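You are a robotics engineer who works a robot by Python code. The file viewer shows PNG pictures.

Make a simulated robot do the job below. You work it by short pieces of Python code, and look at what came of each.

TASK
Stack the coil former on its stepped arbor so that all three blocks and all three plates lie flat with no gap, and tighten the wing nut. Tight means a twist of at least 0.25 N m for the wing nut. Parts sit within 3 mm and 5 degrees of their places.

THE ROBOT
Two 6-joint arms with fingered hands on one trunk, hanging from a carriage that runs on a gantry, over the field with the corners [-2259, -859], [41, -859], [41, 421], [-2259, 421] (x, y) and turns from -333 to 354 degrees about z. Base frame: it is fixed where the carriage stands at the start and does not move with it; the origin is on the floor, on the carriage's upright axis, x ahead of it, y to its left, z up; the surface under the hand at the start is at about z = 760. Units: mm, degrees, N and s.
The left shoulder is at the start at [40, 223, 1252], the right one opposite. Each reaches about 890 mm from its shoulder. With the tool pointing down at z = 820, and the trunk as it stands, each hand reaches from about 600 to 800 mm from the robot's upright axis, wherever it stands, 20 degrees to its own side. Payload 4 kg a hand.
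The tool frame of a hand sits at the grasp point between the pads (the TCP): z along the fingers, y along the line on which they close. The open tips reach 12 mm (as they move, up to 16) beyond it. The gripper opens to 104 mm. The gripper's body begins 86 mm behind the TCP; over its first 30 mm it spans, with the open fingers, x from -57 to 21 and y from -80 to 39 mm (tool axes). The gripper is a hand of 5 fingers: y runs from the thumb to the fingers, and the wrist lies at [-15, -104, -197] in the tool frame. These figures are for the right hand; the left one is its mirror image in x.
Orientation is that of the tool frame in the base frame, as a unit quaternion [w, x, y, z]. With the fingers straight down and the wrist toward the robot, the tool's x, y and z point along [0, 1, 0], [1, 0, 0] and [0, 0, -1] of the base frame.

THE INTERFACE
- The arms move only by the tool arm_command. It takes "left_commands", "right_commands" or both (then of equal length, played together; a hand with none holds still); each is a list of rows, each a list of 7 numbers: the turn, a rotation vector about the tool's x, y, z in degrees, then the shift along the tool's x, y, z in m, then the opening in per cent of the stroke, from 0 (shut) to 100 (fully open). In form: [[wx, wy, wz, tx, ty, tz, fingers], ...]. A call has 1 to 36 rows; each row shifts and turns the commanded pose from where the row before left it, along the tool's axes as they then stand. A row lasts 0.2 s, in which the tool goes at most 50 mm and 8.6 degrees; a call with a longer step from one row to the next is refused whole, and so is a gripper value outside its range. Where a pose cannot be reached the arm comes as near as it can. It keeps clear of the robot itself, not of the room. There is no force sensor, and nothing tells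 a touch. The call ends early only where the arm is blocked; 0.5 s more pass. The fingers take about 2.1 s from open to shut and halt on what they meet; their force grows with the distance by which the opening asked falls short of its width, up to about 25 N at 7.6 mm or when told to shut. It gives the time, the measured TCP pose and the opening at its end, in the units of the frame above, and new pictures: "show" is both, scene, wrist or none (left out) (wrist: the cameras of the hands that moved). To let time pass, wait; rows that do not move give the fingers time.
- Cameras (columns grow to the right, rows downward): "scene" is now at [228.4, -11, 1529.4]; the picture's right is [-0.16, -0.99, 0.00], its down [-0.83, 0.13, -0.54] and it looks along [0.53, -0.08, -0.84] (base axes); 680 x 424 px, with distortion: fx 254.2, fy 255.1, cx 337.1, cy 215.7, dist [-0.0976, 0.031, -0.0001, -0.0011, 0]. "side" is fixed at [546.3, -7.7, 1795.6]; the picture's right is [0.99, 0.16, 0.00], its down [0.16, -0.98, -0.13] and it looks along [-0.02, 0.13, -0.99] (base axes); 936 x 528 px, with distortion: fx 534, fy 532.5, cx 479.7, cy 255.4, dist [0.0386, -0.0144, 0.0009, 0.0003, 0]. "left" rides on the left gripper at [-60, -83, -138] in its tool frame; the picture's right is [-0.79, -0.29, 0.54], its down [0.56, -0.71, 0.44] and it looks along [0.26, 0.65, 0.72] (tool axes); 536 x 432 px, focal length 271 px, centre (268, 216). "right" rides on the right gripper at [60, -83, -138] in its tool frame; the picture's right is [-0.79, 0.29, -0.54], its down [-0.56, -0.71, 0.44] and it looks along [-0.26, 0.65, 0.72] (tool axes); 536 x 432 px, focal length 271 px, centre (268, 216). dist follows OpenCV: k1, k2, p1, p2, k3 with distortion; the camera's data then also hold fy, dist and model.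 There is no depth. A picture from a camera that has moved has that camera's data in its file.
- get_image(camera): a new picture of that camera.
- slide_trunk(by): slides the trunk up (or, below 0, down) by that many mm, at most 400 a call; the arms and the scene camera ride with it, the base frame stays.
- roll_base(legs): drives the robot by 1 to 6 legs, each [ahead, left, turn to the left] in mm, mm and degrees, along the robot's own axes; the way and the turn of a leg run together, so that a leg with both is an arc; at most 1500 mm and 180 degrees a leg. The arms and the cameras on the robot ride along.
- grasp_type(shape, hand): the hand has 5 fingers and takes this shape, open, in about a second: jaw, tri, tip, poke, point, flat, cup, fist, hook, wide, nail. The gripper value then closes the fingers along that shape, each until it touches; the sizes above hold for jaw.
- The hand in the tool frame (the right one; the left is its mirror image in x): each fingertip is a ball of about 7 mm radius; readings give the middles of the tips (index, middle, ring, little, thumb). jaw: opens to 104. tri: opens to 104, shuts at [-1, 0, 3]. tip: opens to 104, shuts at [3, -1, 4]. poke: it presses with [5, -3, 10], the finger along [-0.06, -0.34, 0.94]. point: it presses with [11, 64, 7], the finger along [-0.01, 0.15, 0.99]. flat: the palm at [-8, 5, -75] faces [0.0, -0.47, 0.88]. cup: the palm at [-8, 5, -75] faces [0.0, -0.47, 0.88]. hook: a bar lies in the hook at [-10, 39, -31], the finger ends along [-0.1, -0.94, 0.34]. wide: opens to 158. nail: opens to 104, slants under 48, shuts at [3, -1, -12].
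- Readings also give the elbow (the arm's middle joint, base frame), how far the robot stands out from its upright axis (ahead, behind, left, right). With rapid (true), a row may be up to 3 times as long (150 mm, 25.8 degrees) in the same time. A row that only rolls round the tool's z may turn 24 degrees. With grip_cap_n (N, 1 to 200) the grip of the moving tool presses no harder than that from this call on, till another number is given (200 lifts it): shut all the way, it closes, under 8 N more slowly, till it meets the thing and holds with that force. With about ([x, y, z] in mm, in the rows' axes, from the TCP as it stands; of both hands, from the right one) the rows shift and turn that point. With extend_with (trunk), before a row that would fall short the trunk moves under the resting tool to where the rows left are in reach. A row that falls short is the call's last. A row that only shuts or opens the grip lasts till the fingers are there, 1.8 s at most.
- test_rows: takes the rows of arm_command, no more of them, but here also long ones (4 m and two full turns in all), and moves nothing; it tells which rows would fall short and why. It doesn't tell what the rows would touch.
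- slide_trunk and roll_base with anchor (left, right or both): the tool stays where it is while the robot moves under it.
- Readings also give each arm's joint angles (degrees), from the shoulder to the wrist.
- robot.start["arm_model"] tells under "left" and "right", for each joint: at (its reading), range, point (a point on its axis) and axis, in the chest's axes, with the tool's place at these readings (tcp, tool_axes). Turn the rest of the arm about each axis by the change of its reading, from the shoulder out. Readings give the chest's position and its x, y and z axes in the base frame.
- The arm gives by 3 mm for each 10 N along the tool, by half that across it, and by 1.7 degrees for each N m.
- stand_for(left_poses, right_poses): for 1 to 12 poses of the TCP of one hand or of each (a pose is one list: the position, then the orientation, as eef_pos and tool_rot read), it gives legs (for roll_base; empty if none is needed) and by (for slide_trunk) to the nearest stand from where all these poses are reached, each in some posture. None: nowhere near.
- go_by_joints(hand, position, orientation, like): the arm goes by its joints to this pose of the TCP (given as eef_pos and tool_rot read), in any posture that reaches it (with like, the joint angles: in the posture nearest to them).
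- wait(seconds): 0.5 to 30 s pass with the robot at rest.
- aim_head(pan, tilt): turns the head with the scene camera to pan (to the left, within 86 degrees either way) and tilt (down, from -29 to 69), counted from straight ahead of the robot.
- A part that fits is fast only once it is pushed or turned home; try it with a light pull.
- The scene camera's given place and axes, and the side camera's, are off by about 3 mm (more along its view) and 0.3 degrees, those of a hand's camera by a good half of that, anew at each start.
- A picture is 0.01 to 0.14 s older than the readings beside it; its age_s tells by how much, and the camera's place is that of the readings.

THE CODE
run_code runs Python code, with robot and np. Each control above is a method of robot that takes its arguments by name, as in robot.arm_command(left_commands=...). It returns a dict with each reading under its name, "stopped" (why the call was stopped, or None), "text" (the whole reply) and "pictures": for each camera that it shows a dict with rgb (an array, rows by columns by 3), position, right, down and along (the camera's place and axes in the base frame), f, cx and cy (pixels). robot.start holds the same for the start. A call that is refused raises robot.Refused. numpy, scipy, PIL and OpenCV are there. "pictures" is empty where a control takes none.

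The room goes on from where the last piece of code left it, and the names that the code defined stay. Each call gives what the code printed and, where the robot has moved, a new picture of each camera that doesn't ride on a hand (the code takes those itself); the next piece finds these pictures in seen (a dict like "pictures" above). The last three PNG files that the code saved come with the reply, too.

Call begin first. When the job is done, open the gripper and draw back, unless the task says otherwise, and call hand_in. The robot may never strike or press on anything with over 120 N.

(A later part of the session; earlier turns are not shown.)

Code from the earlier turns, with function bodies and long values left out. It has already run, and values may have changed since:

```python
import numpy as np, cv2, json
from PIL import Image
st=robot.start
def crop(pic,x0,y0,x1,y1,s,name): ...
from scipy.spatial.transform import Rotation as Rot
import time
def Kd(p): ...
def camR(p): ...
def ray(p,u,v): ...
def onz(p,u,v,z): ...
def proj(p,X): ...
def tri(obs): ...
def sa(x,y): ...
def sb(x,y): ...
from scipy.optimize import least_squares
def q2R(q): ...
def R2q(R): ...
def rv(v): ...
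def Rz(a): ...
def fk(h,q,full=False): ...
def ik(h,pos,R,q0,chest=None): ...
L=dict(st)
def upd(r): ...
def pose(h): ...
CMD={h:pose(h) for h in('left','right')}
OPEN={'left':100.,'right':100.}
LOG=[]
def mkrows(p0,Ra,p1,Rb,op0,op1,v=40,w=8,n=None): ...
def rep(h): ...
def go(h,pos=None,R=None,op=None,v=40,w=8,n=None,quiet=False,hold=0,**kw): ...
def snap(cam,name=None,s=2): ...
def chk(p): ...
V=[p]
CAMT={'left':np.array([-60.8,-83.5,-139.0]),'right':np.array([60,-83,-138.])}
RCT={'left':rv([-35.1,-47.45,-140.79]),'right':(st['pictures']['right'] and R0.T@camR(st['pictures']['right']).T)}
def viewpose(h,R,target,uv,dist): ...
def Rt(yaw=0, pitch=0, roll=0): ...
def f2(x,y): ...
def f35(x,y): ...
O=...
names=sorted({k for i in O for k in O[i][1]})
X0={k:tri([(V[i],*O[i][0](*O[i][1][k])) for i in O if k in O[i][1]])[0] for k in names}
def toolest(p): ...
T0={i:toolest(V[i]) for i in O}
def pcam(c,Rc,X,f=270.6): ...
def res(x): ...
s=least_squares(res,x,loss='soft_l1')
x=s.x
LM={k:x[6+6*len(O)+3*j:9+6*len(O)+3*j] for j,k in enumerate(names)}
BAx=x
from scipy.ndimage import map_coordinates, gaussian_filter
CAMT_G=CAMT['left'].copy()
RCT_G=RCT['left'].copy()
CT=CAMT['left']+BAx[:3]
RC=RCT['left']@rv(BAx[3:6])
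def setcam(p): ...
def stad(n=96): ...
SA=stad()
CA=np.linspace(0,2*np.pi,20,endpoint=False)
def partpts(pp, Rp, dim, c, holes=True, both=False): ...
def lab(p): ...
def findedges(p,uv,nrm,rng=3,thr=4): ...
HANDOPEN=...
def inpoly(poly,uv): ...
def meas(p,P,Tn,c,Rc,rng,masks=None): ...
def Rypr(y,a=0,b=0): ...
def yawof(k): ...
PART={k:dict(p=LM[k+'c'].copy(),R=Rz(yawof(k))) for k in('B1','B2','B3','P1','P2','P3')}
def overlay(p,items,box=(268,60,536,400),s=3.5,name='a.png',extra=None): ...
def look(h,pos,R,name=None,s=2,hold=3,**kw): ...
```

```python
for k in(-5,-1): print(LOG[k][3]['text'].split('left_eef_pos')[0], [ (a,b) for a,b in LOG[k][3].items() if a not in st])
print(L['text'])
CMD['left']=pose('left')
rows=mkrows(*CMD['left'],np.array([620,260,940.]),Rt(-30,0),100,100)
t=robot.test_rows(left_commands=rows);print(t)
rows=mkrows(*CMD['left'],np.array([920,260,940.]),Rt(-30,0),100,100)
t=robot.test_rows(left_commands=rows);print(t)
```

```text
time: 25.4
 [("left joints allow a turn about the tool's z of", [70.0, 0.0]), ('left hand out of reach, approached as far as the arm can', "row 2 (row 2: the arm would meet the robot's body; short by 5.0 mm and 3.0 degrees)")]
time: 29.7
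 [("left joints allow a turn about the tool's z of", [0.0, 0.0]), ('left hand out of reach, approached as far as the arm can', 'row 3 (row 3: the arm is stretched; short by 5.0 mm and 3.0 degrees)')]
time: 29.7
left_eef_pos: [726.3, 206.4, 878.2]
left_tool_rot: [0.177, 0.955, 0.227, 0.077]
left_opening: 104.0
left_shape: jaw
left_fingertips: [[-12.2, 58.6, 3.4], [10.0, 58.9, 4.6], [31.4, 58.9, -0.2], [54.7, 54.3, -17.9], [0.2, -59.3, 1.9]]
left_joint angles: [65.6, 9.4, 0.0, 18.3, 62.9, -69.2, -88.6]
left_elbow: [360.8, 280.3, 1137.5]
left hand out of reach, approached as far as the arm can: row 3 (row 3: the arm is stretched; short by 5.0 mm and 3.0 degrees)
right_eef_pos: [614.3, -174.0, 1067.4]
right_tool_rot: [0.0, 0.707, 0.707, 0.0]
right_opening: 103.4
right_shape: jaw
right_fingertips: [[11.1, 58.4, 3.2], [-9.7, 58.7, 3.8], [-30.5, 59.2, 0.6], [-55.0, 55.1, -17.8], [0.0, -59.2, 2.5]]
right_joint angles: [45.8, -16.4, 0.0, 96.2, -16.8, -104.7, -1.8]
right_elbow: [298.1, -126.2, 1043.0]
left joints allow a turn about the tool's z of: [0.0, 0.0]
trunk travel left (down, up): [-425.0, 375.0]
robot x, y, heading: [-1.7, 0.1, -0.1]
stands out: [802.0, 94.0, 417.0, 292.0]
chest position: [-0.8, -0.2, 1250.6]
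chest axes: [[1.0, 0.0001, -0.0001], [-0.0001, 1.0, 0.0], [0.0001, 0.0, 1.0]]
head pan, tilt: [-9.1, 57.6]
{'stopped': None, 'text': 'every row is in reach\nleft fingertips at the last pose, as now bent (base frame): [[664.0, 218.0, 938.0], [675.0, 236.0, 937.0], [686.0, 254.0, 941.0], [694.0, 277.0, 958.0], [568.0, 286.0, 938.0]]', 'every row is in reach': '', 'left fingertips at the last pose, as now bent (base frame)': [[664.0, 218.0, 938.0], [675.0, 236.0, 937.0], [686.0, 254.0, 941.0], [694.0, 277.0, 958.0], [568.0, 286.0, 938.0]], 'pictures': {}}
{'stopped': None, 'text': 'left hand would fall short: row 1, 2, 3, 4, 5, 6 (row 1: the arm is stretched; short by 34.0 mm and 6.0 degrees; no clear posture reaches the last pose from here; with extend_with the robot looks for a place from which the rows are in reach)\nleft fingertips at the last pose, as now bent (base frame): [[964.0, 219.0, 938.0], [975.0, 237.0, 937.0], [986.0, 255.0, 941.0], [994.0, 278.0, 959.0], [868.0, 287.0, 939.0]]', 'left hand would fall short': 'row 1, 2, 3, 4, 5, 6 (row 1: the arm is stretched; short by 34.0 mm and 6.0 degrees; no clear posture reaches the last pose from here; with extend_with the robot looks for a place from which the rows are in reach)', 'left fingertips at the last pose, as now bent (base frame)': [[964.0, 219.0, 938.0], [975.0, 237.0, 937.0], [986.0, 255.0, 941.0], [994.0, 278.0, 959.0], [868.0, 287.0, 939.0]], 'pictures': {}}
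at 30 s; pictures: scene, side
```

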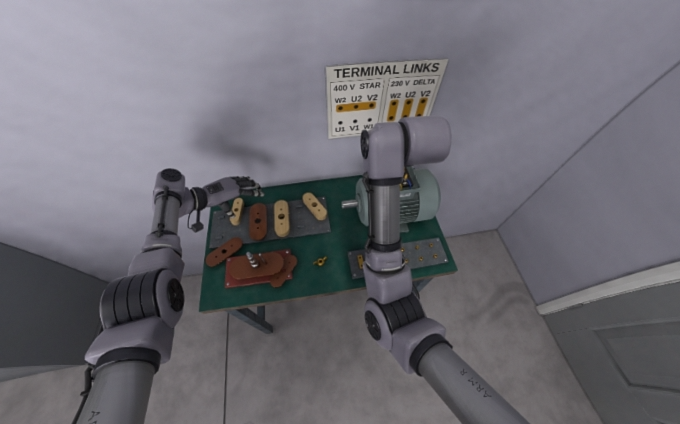

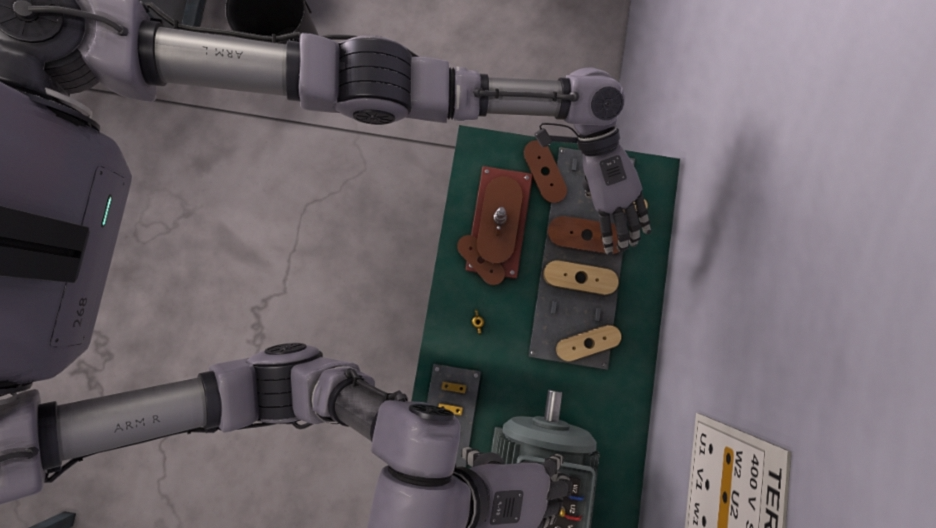

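```python
class Fail(Exception): pass
def send(h,rows,test=True,**kw):
    if test:
        t=robot.test_rows(**{h+'_commands':rows})
        if 'every row is in reach' not in t['text']: raise Fail(t['text'])
    r=upd(robot.arm_command(**{h+'_commands':rows},**kw))
    ex=[k for k in r if k not in st and 'allow a turn' not in k]
    if ex: print('EXTRA',[(k,r[k]) for k in ex])
    if r.get('stopped') or any('reach' in k or 'block' in k for k in ex):
        CMD[h]=pose(h);OPEN[h]=rows[-1][6];raise Fail(r['text'])
    return r
def go(h,pos=None,R=None,op=None,v=30,w=6,n=None,quiet=False,hold=0,tol=12,**kw):
    p0,Ra=CMD[h]
    p1=p0 if pos is None else np.array(pos,float); Rb=Ra if R is None else R
    op1=OPEN[h] if op is None else op
    rows=mkrows(p0,Ra,p1,Rb,op1,op1,v,w,n)+[[0,0,0,0,0,0,float(op1)]]*hold
    if len(rows)>36:
        Rm=Ra@Rot.from_rotvec(Rot.from_matrix(Ra.T@Rb).as_rotvec()/2).as_matrix()
        go(h,(p0+p1)/2,Rm,op,v,w,None if n is None else n//2,True,0,tol,**kw)
        return go(h,p1,Rb,op,v,w,None if n is None else n//2,quiet,hold,tol,**kw)
    r=send(h,rows,**kw)
    CMD[h]=(p1,Rb);OPEN[h]=op1
    LOG.append((h,p1,Rb,dict(L)))
    if not quiet: rep(h)
    if np.linalg.norm(pose(h)[0]-p1)>tol: rep(h);raise Fail('pose error')
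    return r
def wait(s=.5,h=None):
    upd(robot.wait(seconds=s))
    if h: rep(h)
def fkpose(h):
    a,b=fk(h,L[h+'_joint angles']);cR=np.array(L['chest axes']).T
    return cR@a+np.array(L['chest position']),cR@b
go('left',[620,260,940],Rt(-30,0))
for i in range(5): wait(.5,'left');print(fkpose('left')[0])
```

```text
left t 31.8 pos [617.8 255.2 939.2] err [-2.2 -4.8 -0.8] roterr [-0.1, -0.06, 0.41] open 104.0 q [34.6, 6.1, 0.0, 92.8, 23.5, -93.8, -22.9] chest z 1252.1
left t 32.3 pos [618.1 255.3 939.1] err [-1.9 -4.7 -0.9] roterr [-0.16, 0.04, 0.26] open 104.0 q [34.7, 6.1, 0.0, 92.6, 23.6, -93.8, -23.1] chest z 1252.1
[620.  256.5 939.3]
left t 32.8 pos [618.2 255.3 939.1] err [-1.8 -4.7 -0.9] roterr [-0.16, 0.04, 0.26] open 104.0 q [34.7, 6.1, 0.0, 92.6, 23.6, -93.8, -23.1] chest z 1252.1
[620.  256.5 939.3]
left t 33.3 pos [618.2 255.2 939.1] err [-1.8 -4.8 -0.9] roterr [-0.16, 0.04, 0.26] open 104.0 q [34.7, 6.1, 0.0, 92.6, 23.6, -93.8, -23.1] chest z 1252.1
[620.  256.5 939.3]
left t 33.8 pos [618.2 255.2 939.1] err [-1.8 -4.8 -0.9] roterr [-0.16, 0.04, 0.26] open 104.0 q [34.7, 6.1, 0.0, 92.6, 23.6, -93.8, -23.1] chest z 1252.1
[620.  256.5 939.3]
left t 34.4 pos [618.2 255.2 939.1] err [-1.8 -4.8 -0.9] roterr [-0.16, 0.04, 0.26] open 104.0 q [34.7, 6.1, 0.0, 92.6, 23.6, -93.8, -23.1] chest z 1252.1
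[620.  256.5 939.3]
at 34 s; pictures: scene, side
```

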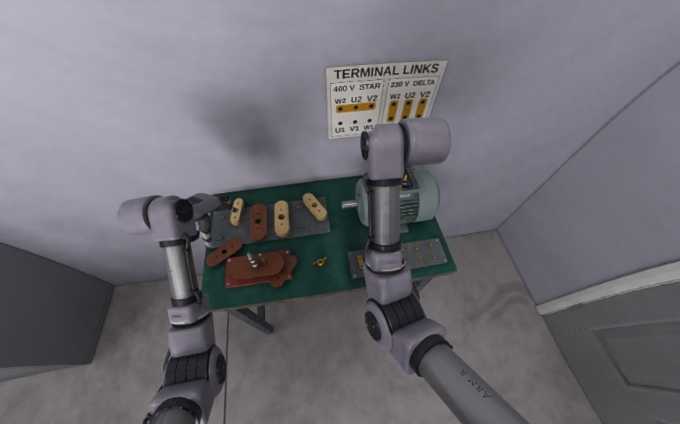

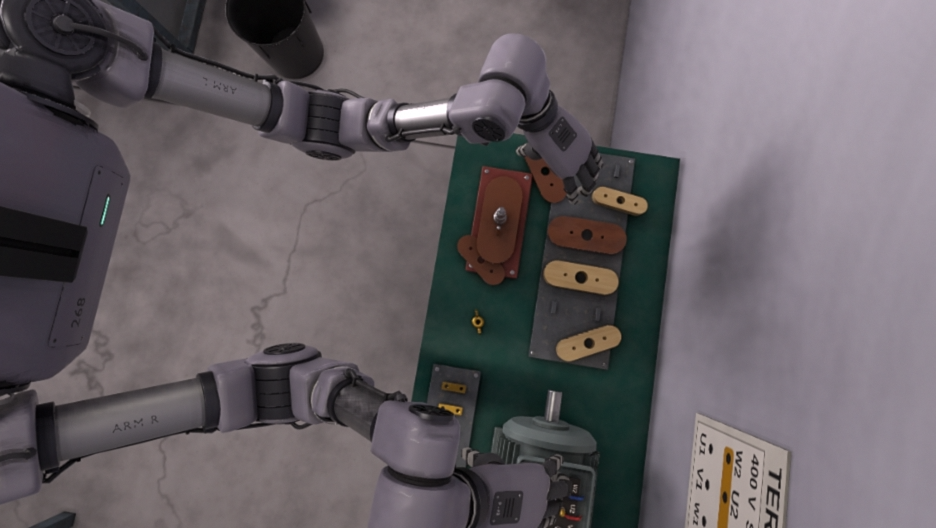

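```python
def cmdpose(h):
    F=np.array(L[h+'_fingertips']);A=[];B=[]
    for d in([0,0,0],[.3,0,0],[0,.3,0],[0,0,-.3],[-.3,-.3,.1]):
        t=robot.test_rows(**{h+'_commands':[[0,0,0,*d,OPEN[h]]]})
        A.append(F+1000*np.array(d));B.append(np.array(t[h+' fingertips at the last pose, as now bent (base frame)']))
    A=np.vstack(A);B=np.vstack(B);R=Rot.align_vectors(B-B.mean(0),A-A.mean(0))[0].as_matrix()
    return B.mean(0)-R@A.mean(0),R
def cmp(h):
    p,R=cmdpose(h);print('  rows start from',p,'vs tracked',p-CMD[h][0],np.degrees(Rot.from_matrix(R@CMD[h][1].T).as_rotvec()).round(2).tolist(),'read',pose(h)[0]-CMD[h][0],'fk',fkpose(h)[0]-CMD[h][0])
cmp('left')
for pos in([620,260,930],[620,270,930],[600,270,930],[560,250,930],[560,250,920]):
    go('left',pos,v=10,quiet=True);cmp('left');wait(.5);cmp('left')
print(L['time'])
```

```text
rows start from [619.3 256.7 940.6] vs tracked [-0.7 -3.3  0.6] [-0.17, 0.0, 0.11] read [-1.8 -4.8 -0.9] fk [-0.  -3.5 -0.7]
  rows start from [619.3 256.7 930.6] vs tracked [-0.7 -3.3  0.6] [-0.17, 0.0, 0.11] read [-1.7 -3.7 -0.1] fk [ 0.  -4.6 -0.2]
  rows start from [619.3 256.7 930.6] vs tracked [-0.7 -3.3  0.6] [-0.17, 0.0, 0.11] read [-1.5 -3.4  0.3] fk [ 0.3 -4.4 -0.1]
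  rows start from [619.3 266.7 930.5] vs tracked [-0.7 -3.3  0.5] [-0.17, -0.01, 0.12] read [ 0.2 -4.   2.5] fk [ 1.2 -4.1  1.3]
  rows start from [619.3 266.7 930.5] vs tracked [-0.7 -3.3  0.5] [-0.17, -0.01, 0.12] read [ 0.1 -3.8  2.2] fk [ 1.1 -3.3  1.4]
  rows start from [599.3 266.7 930.5] vs tracked [-0.7 -3.3  0.5] [-0.17, -0.01, 0.12] read [-1.5 -4.6  0. ] fk [ 0.1 -3.9  0.2]
  rows start from [599.3 266.7 930.5] vs tracked [-0.7 -3.3  0.5] [-0.17, -0.01, 0.12] read [-1.4 -4.4  0.1] fk [ 0.2 -3.8  0.4]
  rows start from [559.3 246.5 930.6] vs tracked [-0.7 -3.5  0.6] [-0.12, 0.01, 0.1] read [ 0.1 -4.9  1.8] fk [ 1.5 -3.4  0.5]
  rows start from [559.3 246.5 930.6] vs tracked [-0.7 -3.5  0.6] [-0.12, 0.01, 0.1] read [ 0.  -4.6  1.6] fk [ 1.3 -3.6 -0.1]
  rows start from [559.3 246.5 920.6] vs tracked [-0.7 -3.5  0.6] [-0.12, 0.01, 0.1] read [-0.6 -3.9  0.4] fk [-0.1 -4.4 -0.4]
  rows start from [559.3 246.5 920.6] vs tracked [-0.7 -3.5  0.6] [-0.12, 0.01, 0.1] read [-0.7 -3.8  0.5] fk [-0.1 -4.3 -0.4]
40.9
at 41 s; pictures: scene, side
```

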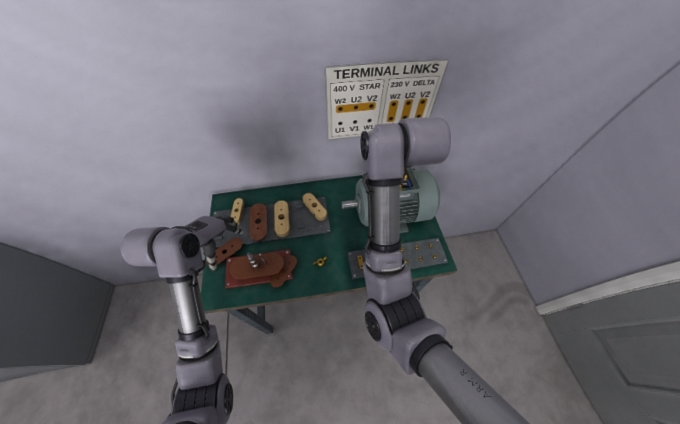

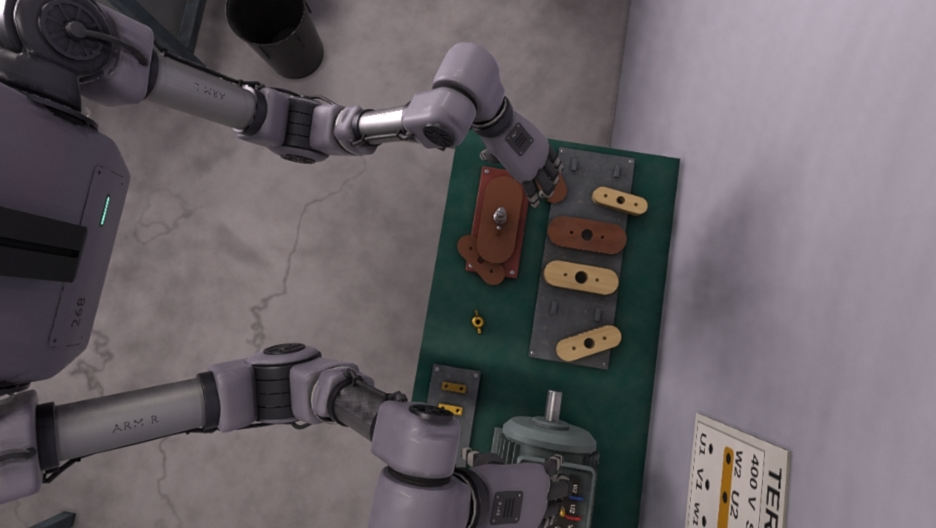

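```python
def sync(h): CMD[h]=cmdpose(h)
sync('left');sync('right')
from scipy.sparse import lil_matrix
ARB=dict(xy=np.array([550.9,195.6]),pin=np.array([550.7,165.8]),r=np.array([11,9,7,5,2.5]))
SEG=[(796,808),(822,834),(847,859),(870,877),(797,862)]
def arbpts(A,c,segs=range(5)):
    P=[];T=[]
    for i in segs:
        xy=A['pin'] if i==4 else A['xy'];r=A['r'][i];d=c[:2]-xy;D=np.linalg.norm(d);d=d/D;n=np.array([-d[1],d[0]])
        for sg in(1,-1):
            q=xy+d*r*r/D+sg*n*r*np.sqrt(max(1-r*r/D/D,0))
            for z in np.linspace(*SEG[i],16 if i==4 else 5): P.append([*q,z]);T.append([0,0,1])
    return np.array(P),np.array(T,float)
def occluded(P,c,me,parts):
    occ=np.zeros(len(P),bool)
    for k,d in parts.items():
        if k==me: continue
        a=(P-d['p'])@d['R'];b=(c-d['p'])@d['R'];Ln,W,T=d['dim'][:3]
        for z in(0,-T/2,-T):
            t=(z-a[:,2])/(b[2]-a[:,2]);q=a+t[:,None]*(b-a)
            dist=np.hypot(np.clip(abs(q[:,0])-(Ln-W)/2,0,None),q[:,1])
            occ|=(t>0.002)&(t<1)&(dist<W/2+2)
    if me!='A':
        for xy,r,zt in((ARB['xy'],12,882),(ARB['pin'],4,867)):
            v=c-P;t=((xy-P[:,:2])*v[:,:2]).sum(1)/(v[:,:2]**2).sum(1);q=P+t[:,None]*v
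            occ|=(t>0)&(t<1)&(np.linalg.norm(q[:,:2]-xy,axis=1)<r+1)&(q[:,2]<zt+3)&(q[:,2]>790)&(np.linalg.norm(P[:,:2]-xy,axis=1)>r+1.5)
    return occ
for p in V:
    p['t'],p['R']=toolest(p)
    if 'c' not in p: setcam(p)
keys=list(PART)
def jointfit(V,rngs=(4,3,2,1.5)):
    global CT,RC
    nv=len(V)
    for p in V:
        if 'd' not in p:
            R=p['Rc']@RC.T;p['d']=np.r_[p['c']-R@CT-p['t'],np.degrees(Rot.from_matrix(R@p['R'].T).as_rotvec())]
    x=np.r_[CT-CAMT_G,np.degrees(Rot.from_matrix(RCT_G.T@RC).as_rotvec()),np.concatenate([p['d'] for p in V]),np.concatenate([np.r_[PART[k]['p'],0,0,0,PART[k]['dim']] for k in keys]),ARB['xy'],ARB['pin'],ARB['r']]
    Rb={k:PART[k]['R'].copy() for k in keys};x00=x.copy()
    def unpack(x):
        ct=CAMT_G+x[:3];rc=RCT_G@rv(x[3:6]);cams=[]
        for i,p in enumerate(V):
            d=x[6+6*i:12+6*i];R=rv(d[3:])@p['R'];cams.append((p['t']+d[:3]+R@ct,R@rc))
        o=6+6*nv;ps={}
        for k in keys: ps[k]=dict(p=x[o:o+3],R=Rb[k]@rv(x[o+3:o+6]),dim=x[o+6:o+11]);o+=11
        return ct,rc,cams,ps,dict(xy=x[o:o+2],pin=x[o+2:o+4],r=x[o+4:o+9])
    def gp(k,ps,A,c): return arbpts(A,c) if k=='A' else partpts(ps[k]['p'],ps[k]['R'],ps[k]['dim'],c,holes=k!='F')
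    for rng in rngs:
        ct,rc,cams,ps,A=unpack(x);M=[]
        for i,p in enumerate(V):
            c,Rc=cams[i]
            for k in keys+['A']:
                P,T=gp(k,ps,A,c);e,n,ok=meas(p,P,T,c,Rc,rng);ok&=~occluded(P,c,k,ps)
                if k not in('A','F'):
                    el=(c-ps[k]['p'])[2]/np.linalg.norm(c-ps[k]['p'])
                    if el<.45: ok[96:]=False
                if k=='A' and np.linalg.norm(c[:2]-A['xy'])<.9*(c[2]-830): ok[:40]=False
                if ok.sum()>5: M.append((i,k,e[ok],n[ok],ok,c.copy()))
        def f(x):
            ct,rc,cams,ps,A=unpack(x);r=[x[:3]/2,x[3:6]/.25,(x[6:6+6*nv].reshape(-1,6)/[.7,.7,.7,.1,.1,.1]).ravel(),(x-x00)[6+6*nv:]/10]
            r=[a*2 for a in r]
            for i,k,e,n,ok,c0 in M:
                d=((pcam(*cams[i],gp(k,ps,A,c0)[0][ok])-e)*n).sum(1)/.4
                r.append(np.sign(d)*np.sqrt(np.log1p(d*d)))
            return np.concatenate(r)
        s=least_squares(f,x,max_nfev=6,x_scale='jac');x=s.x;print(rng,len(s.fun),np.sqrt(np.mean(s.fun**2)).round(3))
    CT,RC,cams,ps,A=unpack(x)
    for i,p in enumerate(V): p['c'],p['Rc']=cams[i];p['d']=x[6+6*i:12+6*i]
    PART.update(ps);ARB.update(A)
    print('mount',CT,x[3:6].round(2).tolist());print(np.array([p['d'] for p in V]))
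    for k in keys: print(k,PART[k]['p'],'ypr',Rot.from_matrix(PART[k]['R']).as_euler('ZYX',degrees=True),'dim',PART[k]['dim'])
    print({k:v.round(2).tolist() for k,v in ARB.items()})
t0=time.time();jointfit(V);print(time.time()-t0)
ap=lambda p:arbpts(ARB,p['c'])[0]
overlay(V[6],PART.values(),(300,110,470,260),6,'a.png',extra=ap(V[6]))
overlay(V[5],PART.values(),(340,110,510,280),6,'b.png',extra=ap(V[5]))
```

```text
4 8036 0.679
3 8046 0.602
2 7976 0.503
1.5 7984 0.472
mount [ -59.4  -84.3 -139.7] [0.03, 0.35, 0.05]
[[ 0.1 -0.5 -0.8 -0.1  0.   0. ]
 [-0.4  0.7  0.5 -0.   0.  -0.1]
 [ 0.3 -0.3 -0.3 -0.   0.1 -0. ]
 [-1.5  0.   0.3 -0.   0.1  0.1]
 [ 0.2 -0.6 -0.3 -0.  -0.   0. ]
 [-0.5 -0.3 -0.3  0.   0.  -0.1]
 [-0.6 -0.1 -0.1  0.   0.  -0. ]
 [ 1.4  0.3  0.7 -0.  -0.1  0. ]
 [ 0.4 -0.2  0.2  0.  -0.   0. ]
 [-0.7  0.7  0.1  0.   0.1 -0. ]
 [ 0.   0.  -0.7 -0.   0.   0. ]
 [-0.1 -0.4  0.3  0.   0.   0. ]
 [ 1.4  0.8  0.3  0.1 -0.2  0.1]
 [-0.1  0.4 -0.1  0.   0.  -0. ]
 [ 0.1 -0.4  0.2 -0.  -0.1 -0. ]]
B1 [720.1 110.4 787.9] ypr [-0.7 -0.1 -0.2] dim [140.3  48.3  19.9  23.9   6.2]
B2 [750.9  -9.3 787.8] ypr [27.   0.  -0.5] dim [122.3  40.6  19.9  19.8   6.2]
B3 [774.7 270.1 787.8] ypr [-8.  -0.1  0.5] dim [104.5  32.3  19.5  16.    6.2]
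P1 [721.3 194.5 779.8] ypr [-0.1 -0.1  0.1] dim [151.3  59.5  -0.2  21.9   6.2]
P2 [624.7 309.1 773. ] ypr [-57.6   0.1  -1.8] dim [132.9  50.9   4.   17.4   6.2]
P3 [527.2 115.2 774. ] ypr [-39.   -0.2   0. ] dim [115.2  43.2   3.8  14.2   6.5]
F [550.9 196.  792.4] ypr [89.8 -0.  -0.2] dim [169.3  72.    6.2   0.   -0. ]
{'xy': [550.94, 195.99], 'pin': [551.31, 165.89], 'r': [11.8, 10.0, 7.99, 4.87, 2.86]}
137.12765455245972
at 41 s; pictures: scene, side, a.png, b.png
```

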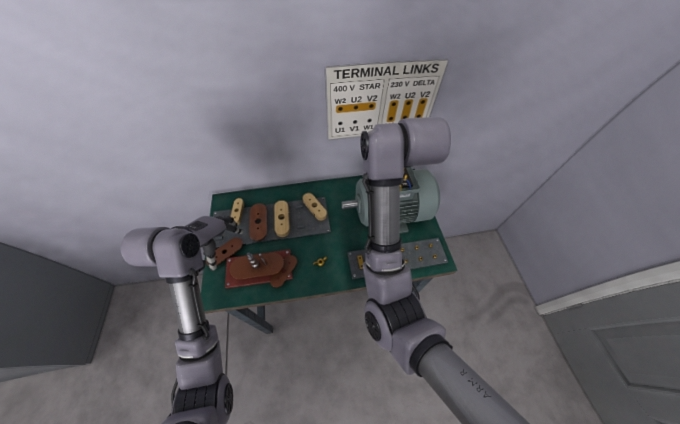

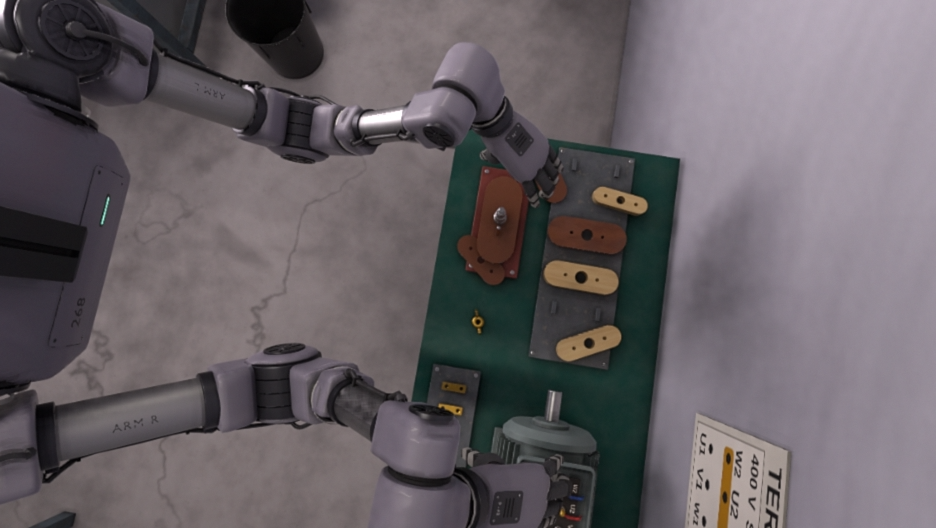

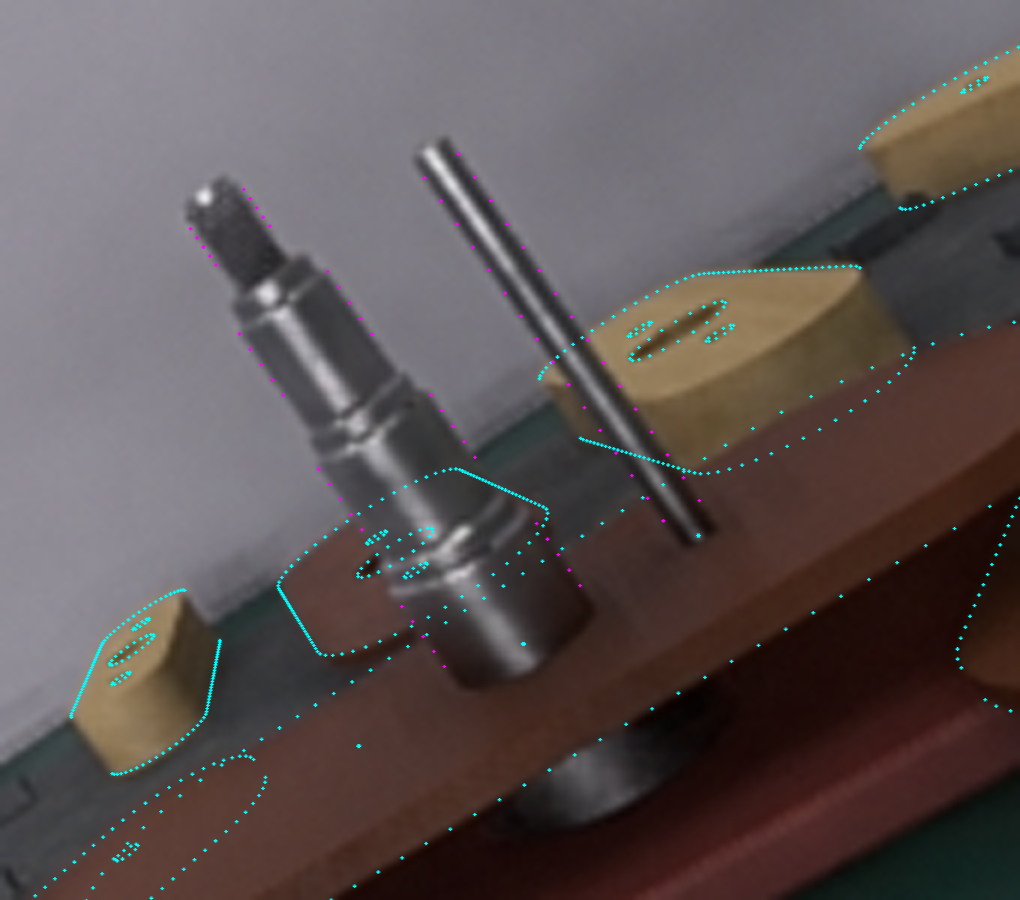

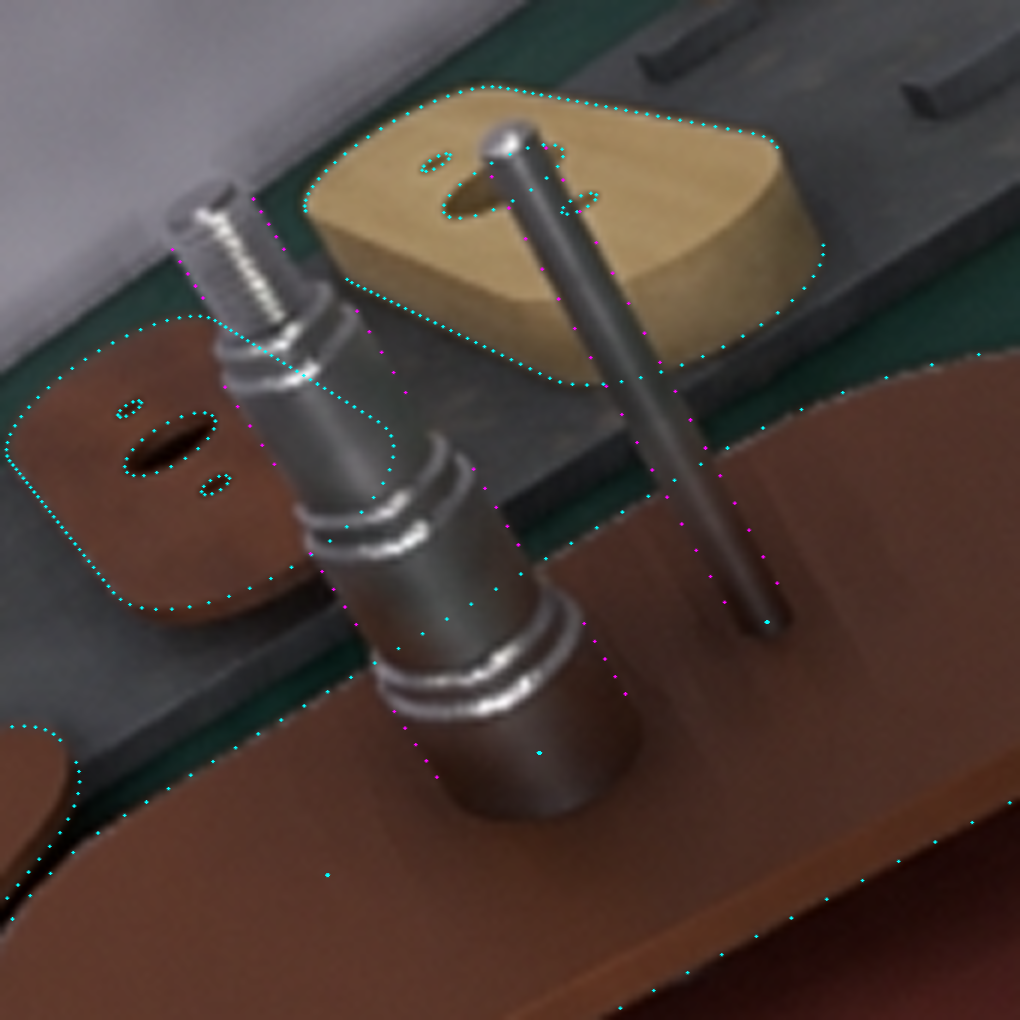

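```python
PART['P1']['dim'][2]=4
go('left',[600,260,960],Rt(-20,0))
def shape(s,h='left'):
    r=upd(robot.grasp_type(shape=s,hand=h));OPEN[h]=100.;return r
def grip(h,op,**kw):
    r=send(h,[[0,0,0,0,0,0,float(op)]],test=False,**kw);OPEN[h]=float(op)
    print(h,op,'opening',L[h+'_opening'],L[h+'_fingertips'],'t',L['time'])
TIPS={};ims=[]
for s,ops in(('tri',(100,70,58,46,38,30)),('jaw',(58,46)),('wide',(100,85,73)),('tip',(58,40))):
    shape(s);print(s)
    for op in ops:
        grip('left',op);TIPS[s,op]=(L['left_opening'],np.array(L['left_fingertips']))
        if (s,op) in(('tri',46),('jaw',46),('wide',73),('tip',40)): ims.append(snap('left')['rgb'])
Image.fromarray(np.vstack([np.hstack(ims[:2]),np.hstack(ims[2:])])).save('a.png')
```

```text
left t 41.7 pos [598.  260.7 960.1] err [-2.   0.7  0.1] roterr [-0.36, 0.31, 0.05] open 104.0 q [32.4, 4.8, 0.0, 100.4, 17.1, -97.3, -13.5] chest z 1252.0
tri
left 100 opening 104.0 [[-12.2, 58.6, 3.4], [10.0, 58.9, 4.6], [26.1, -8.2, -54.9], [42.3, -9.3, -61.0], [0.3, -60.2, 2.5]] t 42.9
left 70 opening 73.1 [[-9.0, 44.0, 4.1], [10.5, 42.9, 4.0], [26.0, -7.0, -54.3], [42.7, -10.1, -62.1], [-0.1, -43.2, 3.2]] t 44.2
left 58 opening 61.0 [[-9.0, 36.7, 3.9], [10.1, 37.1, 4.2], [26.0, -7.0, -54.3], [41.7, -10.0, -61.5], [0.2, -38.6, 2.8]] t 45.3
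left 46 opening 47.8 [[-8.5, 30.8, 4.3], [8.8, 31.4, 4.0], [26.0, -7.1, -55.3], [42.5, -9.6, -61.8], [0.0, -30.3, 2.6]] t 46.4
left 38 opening 38.4 [[-8.5, 25.4, 2.9], [10.0, 25.8, 3.2], [26.0, -7.1, -55.3], [41.4, -10.3, -60.6], [-0.1, -27.5, 3.9]] t 47.5
left 30 opening 30.1 [[-8.3, 23.1, 4.2], [10.2, 22.3, 4.0], [26.0, -7.1, -55.3], [42.4, -10.4, -62.2], [0.4, -22.7, 2.0]] t 48.4
jaw
left 58 opening 59.7 [[-9.0, 37.0, 4.0], [10.1, 37.2, 4.3], [29.0, 37.9, -1.2], [49.4, 34.0, -10.0], [0.4, -36.9, 2.7]] t 51.0
left 46 opening 48.1 [[-7.8, 30.1, 3.3], [9.6, 31.5, 3.6], [29.0, 30.8, -0.1], [49.6, 32.1, -12.1], [-0.3, -32.5, 3.7]] t 52.1
wide
left 100 opening 157.6 [[-14.5, 85.0, -16.2], [9.4, 85.0, -16.2], [34.5, 85.8, -19.2], [59.8, 78.3, -40.7], [0.5, -85.0, -15.1]] t 53.5
left 85 opening 119.8 [[-11.3, 70.7, -6.3], [9.7, 73.9, -5.7], [33.5, 73.9, -8.8], [58.0, 68.9, -29.1], [0.2, -71.8, -3.8]] t 54.8
left 73 opening 116.8 [[-12.7, 63.9, 0.3], [10.5, 64.5, 1.0], [32.1, 64.6, -3.0], [56.0, 60.7, -21.5], [-0.1, -66.4, -1.5]] t 56.2
tip
left 58 opening 61.1 [[-9.8, 35.5, 4.0], [10.1, -3.9, -48.3], [25.8, -7.6, -54.9], [42.0, -10.6, -61.8], [-0.6, -37.6, 2.7]] t 58.8
left 40 opening 42.2 [[-8.2, 27.4, 3.7], [10.1, -3.9, -48.3], [25.8, -7.6, -54.9], [42.0, -10.6, -61.8], [0.4, -28.5, 3.2]] t 60.1
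at 60 s; pictures: scene, side, a.png
```

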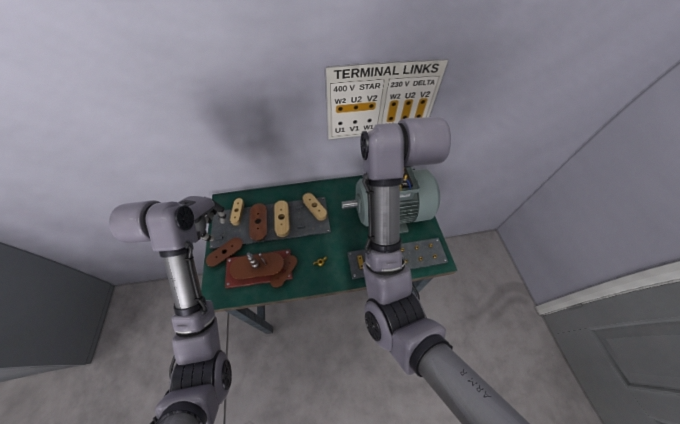

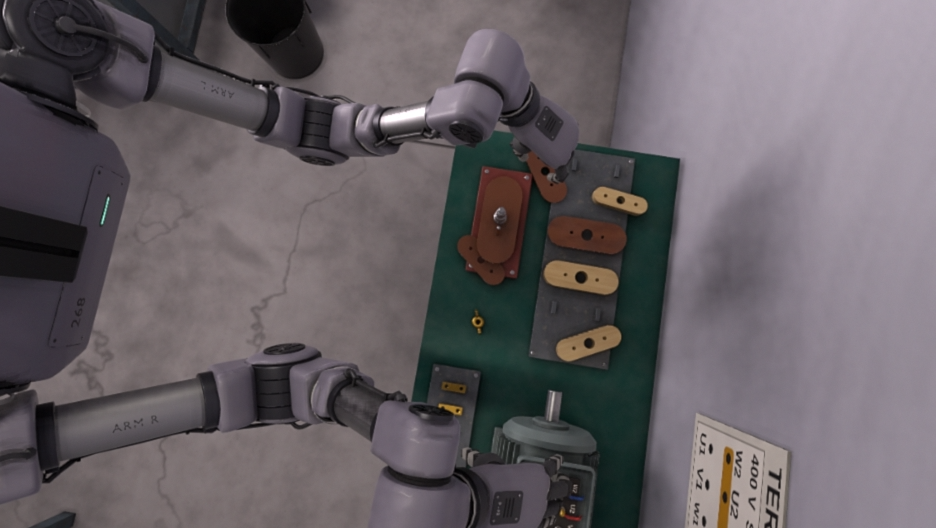

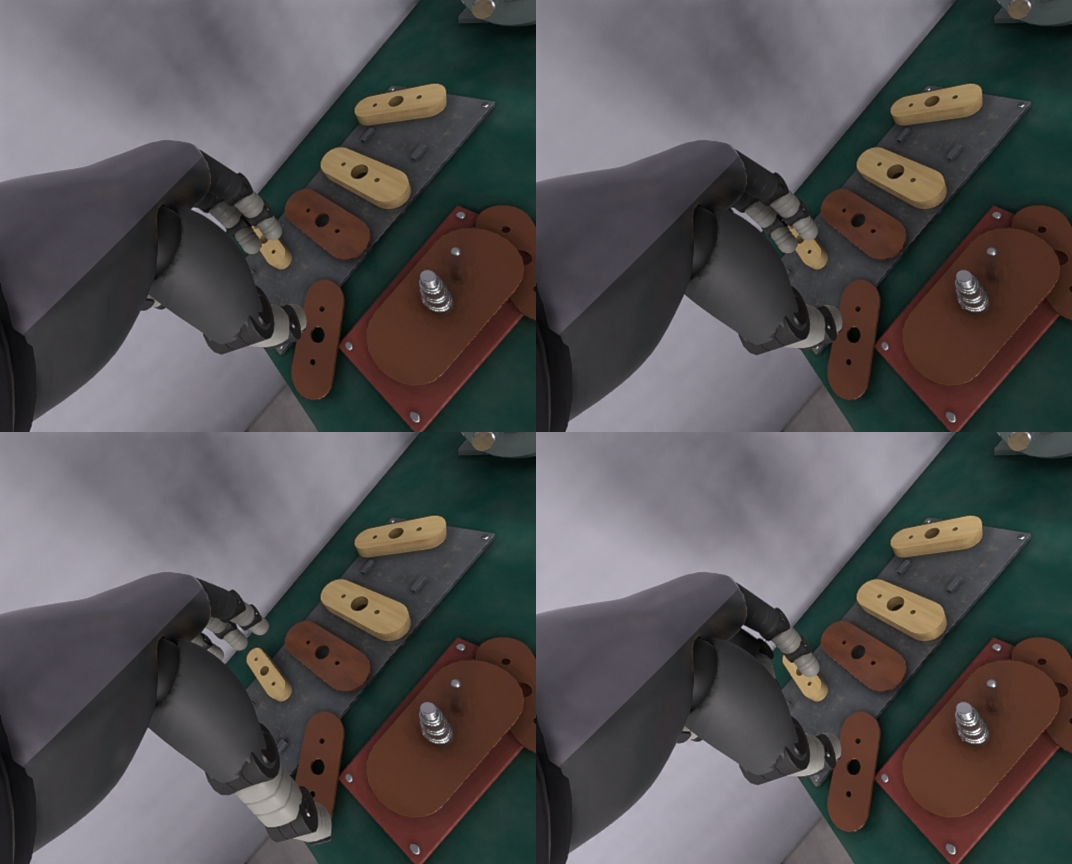

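```python
shape('tri');grip('left',46)
def reach(h,pos,R,quiet=False):
    rows=mkrows(*CMD[h],np.array(pos,float),R,OPEN[h],OPEN[h],45,8)
    t=robot.test_rows(**{h+'_commands':rows[:36]})['text'].split('\n')[0]
    q,e,m=ik(h,pos,R,L[h+'_joint angles'])
    if not quiet: print(h,np.array(pos),q,round(e,1),t)
    return 'every row' in t
for yl in(0,-20,-35):
  tgt=np.array([600,200,1050.])
  for yr in(40,60):
    R=Rt(yr,35)
    # camera on the arch axis
    ax=Rt(yl)[:,0];c=tgt-ax*330+[0,0,20]
    pos=c-R@CAMT['right'];uv=pcam(c,R@RCT['right'],tgt)
    print(yl,yr,uv);reach('right',pos,R)
```

```text
left 46 opening 46.4 [[-7.3, 30.6, 4.0], [11.2, 31.7, 3.6], [25.8, -7.6, -54.9], [42.0, -10.6, -61.8], [0.3, -31.8, 2.8]] t 63.2
0 40 [[-174.9 -165.9]]
right [ 751.3  -81.4 1004.6] [ 43.8  -5.9   0.   74.   38.5 -59.  -39.6] 0.0 every row is in reach
0 60 [[76.2 15.6]]
right [ 725.5  -32.6 1004.6] [ 49.7  -4.8   0.   64.9  55.1 -70.6 -54.6] 0.0 every row is in reach
-20 40 [[76.2 15.6]]
right [ 638.4  -61.5 1004.6] [ 26.  -13.3   0.  104.3  28.9 -71.  -34.5] 0.0 right hand would fall short: row 4, 5, 6, 7 (row 4: the arm would meet the robot's body; short by 18.0 mm and 8.0 degrees; another posture of the arm reaches the last pose; with extend_with the robot looks for a place from which the rows are in reach)
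-20 60 [[193.1 102.9]]
right [ 612.7  -12.7 1004.6] [ 29.9 -11.5   0.   99.5  45.6 -81.6 -43.9] 0.0 every row is in reach
-35 40 [[168.9  84.5]]
right [ 562.   -21.7 1004.6] [ 16.2 -23.    0.  117.7  24.8 -78.3 -38.7] 12.9 right hand would fall short: row 2, 3, 4, 5, 6, 7 (row 2: the arm would meet the robot's body; short by 21.0 mm and 7.0 degrees; another posture of the arm reaches the last pose; with extend_with the robot looks for a place from which the rows are in reach)
-35 60 [[256.  151.4]]
right [ 536.3   27.1 1004.6] [ 19.5 -23.    0.  113.9  36.8 -89.3 -45.7] 5.9 right hand would fall short: row 2, 3, 4, 5, 6, 7, 8, 9 (row 2: the arm would meet the robot's body; short by 13.0 mm and 4.0 degrees; another posture of the arm reaches the last pose; with extend_with the robot looks for a place from which the rows are in reach)
at 63 s; pictures: scene, side
```

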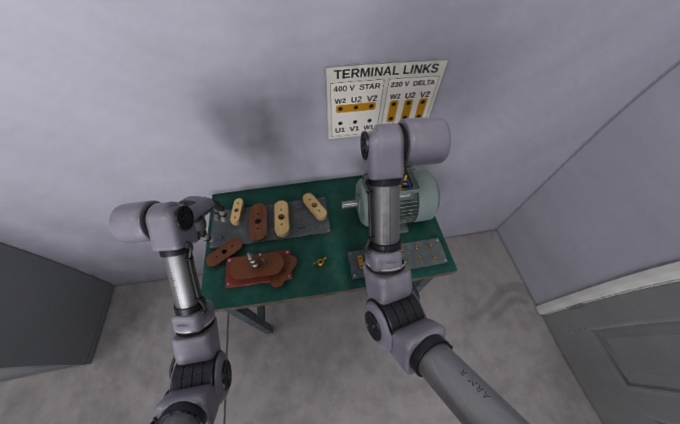

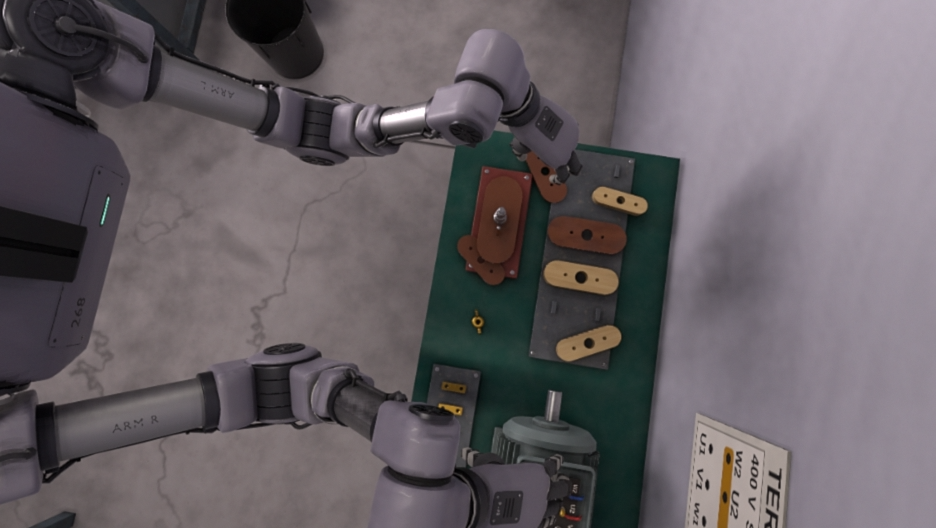

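```python
go('left',[610,215,975],Rt(-20,0))
go('right',[615,-20,1065],Rt(55,15))
go('right',[615,-10,1000],Rt(58,35),hold=2)
p=snap('right')
pl,Rl=pose('left')
pts=[pl+Rl@np.array([x,0,-z]) for x in(0,) for z in range(0,101,10)]+[pl+Rl@np.array(f) for f in L['left_fingertips']]
overlay(p,[],(60,0,320,240),4,'a.png',extra=pts)
crop(p,0,0,536,432,2,'b.png')
```

```text
left t 64.1 pos [609.4 214.4 975. ] err [-0.6 -0.6  0. ] roterr [-0.2, 0.28, -0.11] open 47.1 q [35.6, -3.4, 0.0, 98.2, 8.7, -98.5, -14.8] chest z 1252.1
right t 66.5 pos [ 614.2  -19.8 1063.3] err [-0.8  0.2 -1.7] roterr [0.0, 0.16, -0.1] open 103.7 q [44.0, -20.1, 0.0, 95.3, 20.5, -100.9, -34.3] chest z 1252.1
right t 68.1 pos [614.7 -10.9 997.5] err [-0.3 -0.9 -2.5] roterr [0.01, -0.05, -0.28] open 103.7 q [29.2, -12.6, 0.0, 99.2, 43.2, -79.6, -44.1] chest z 1252.1
at 68 s; pictures: scene, side, a.png, b.png
```

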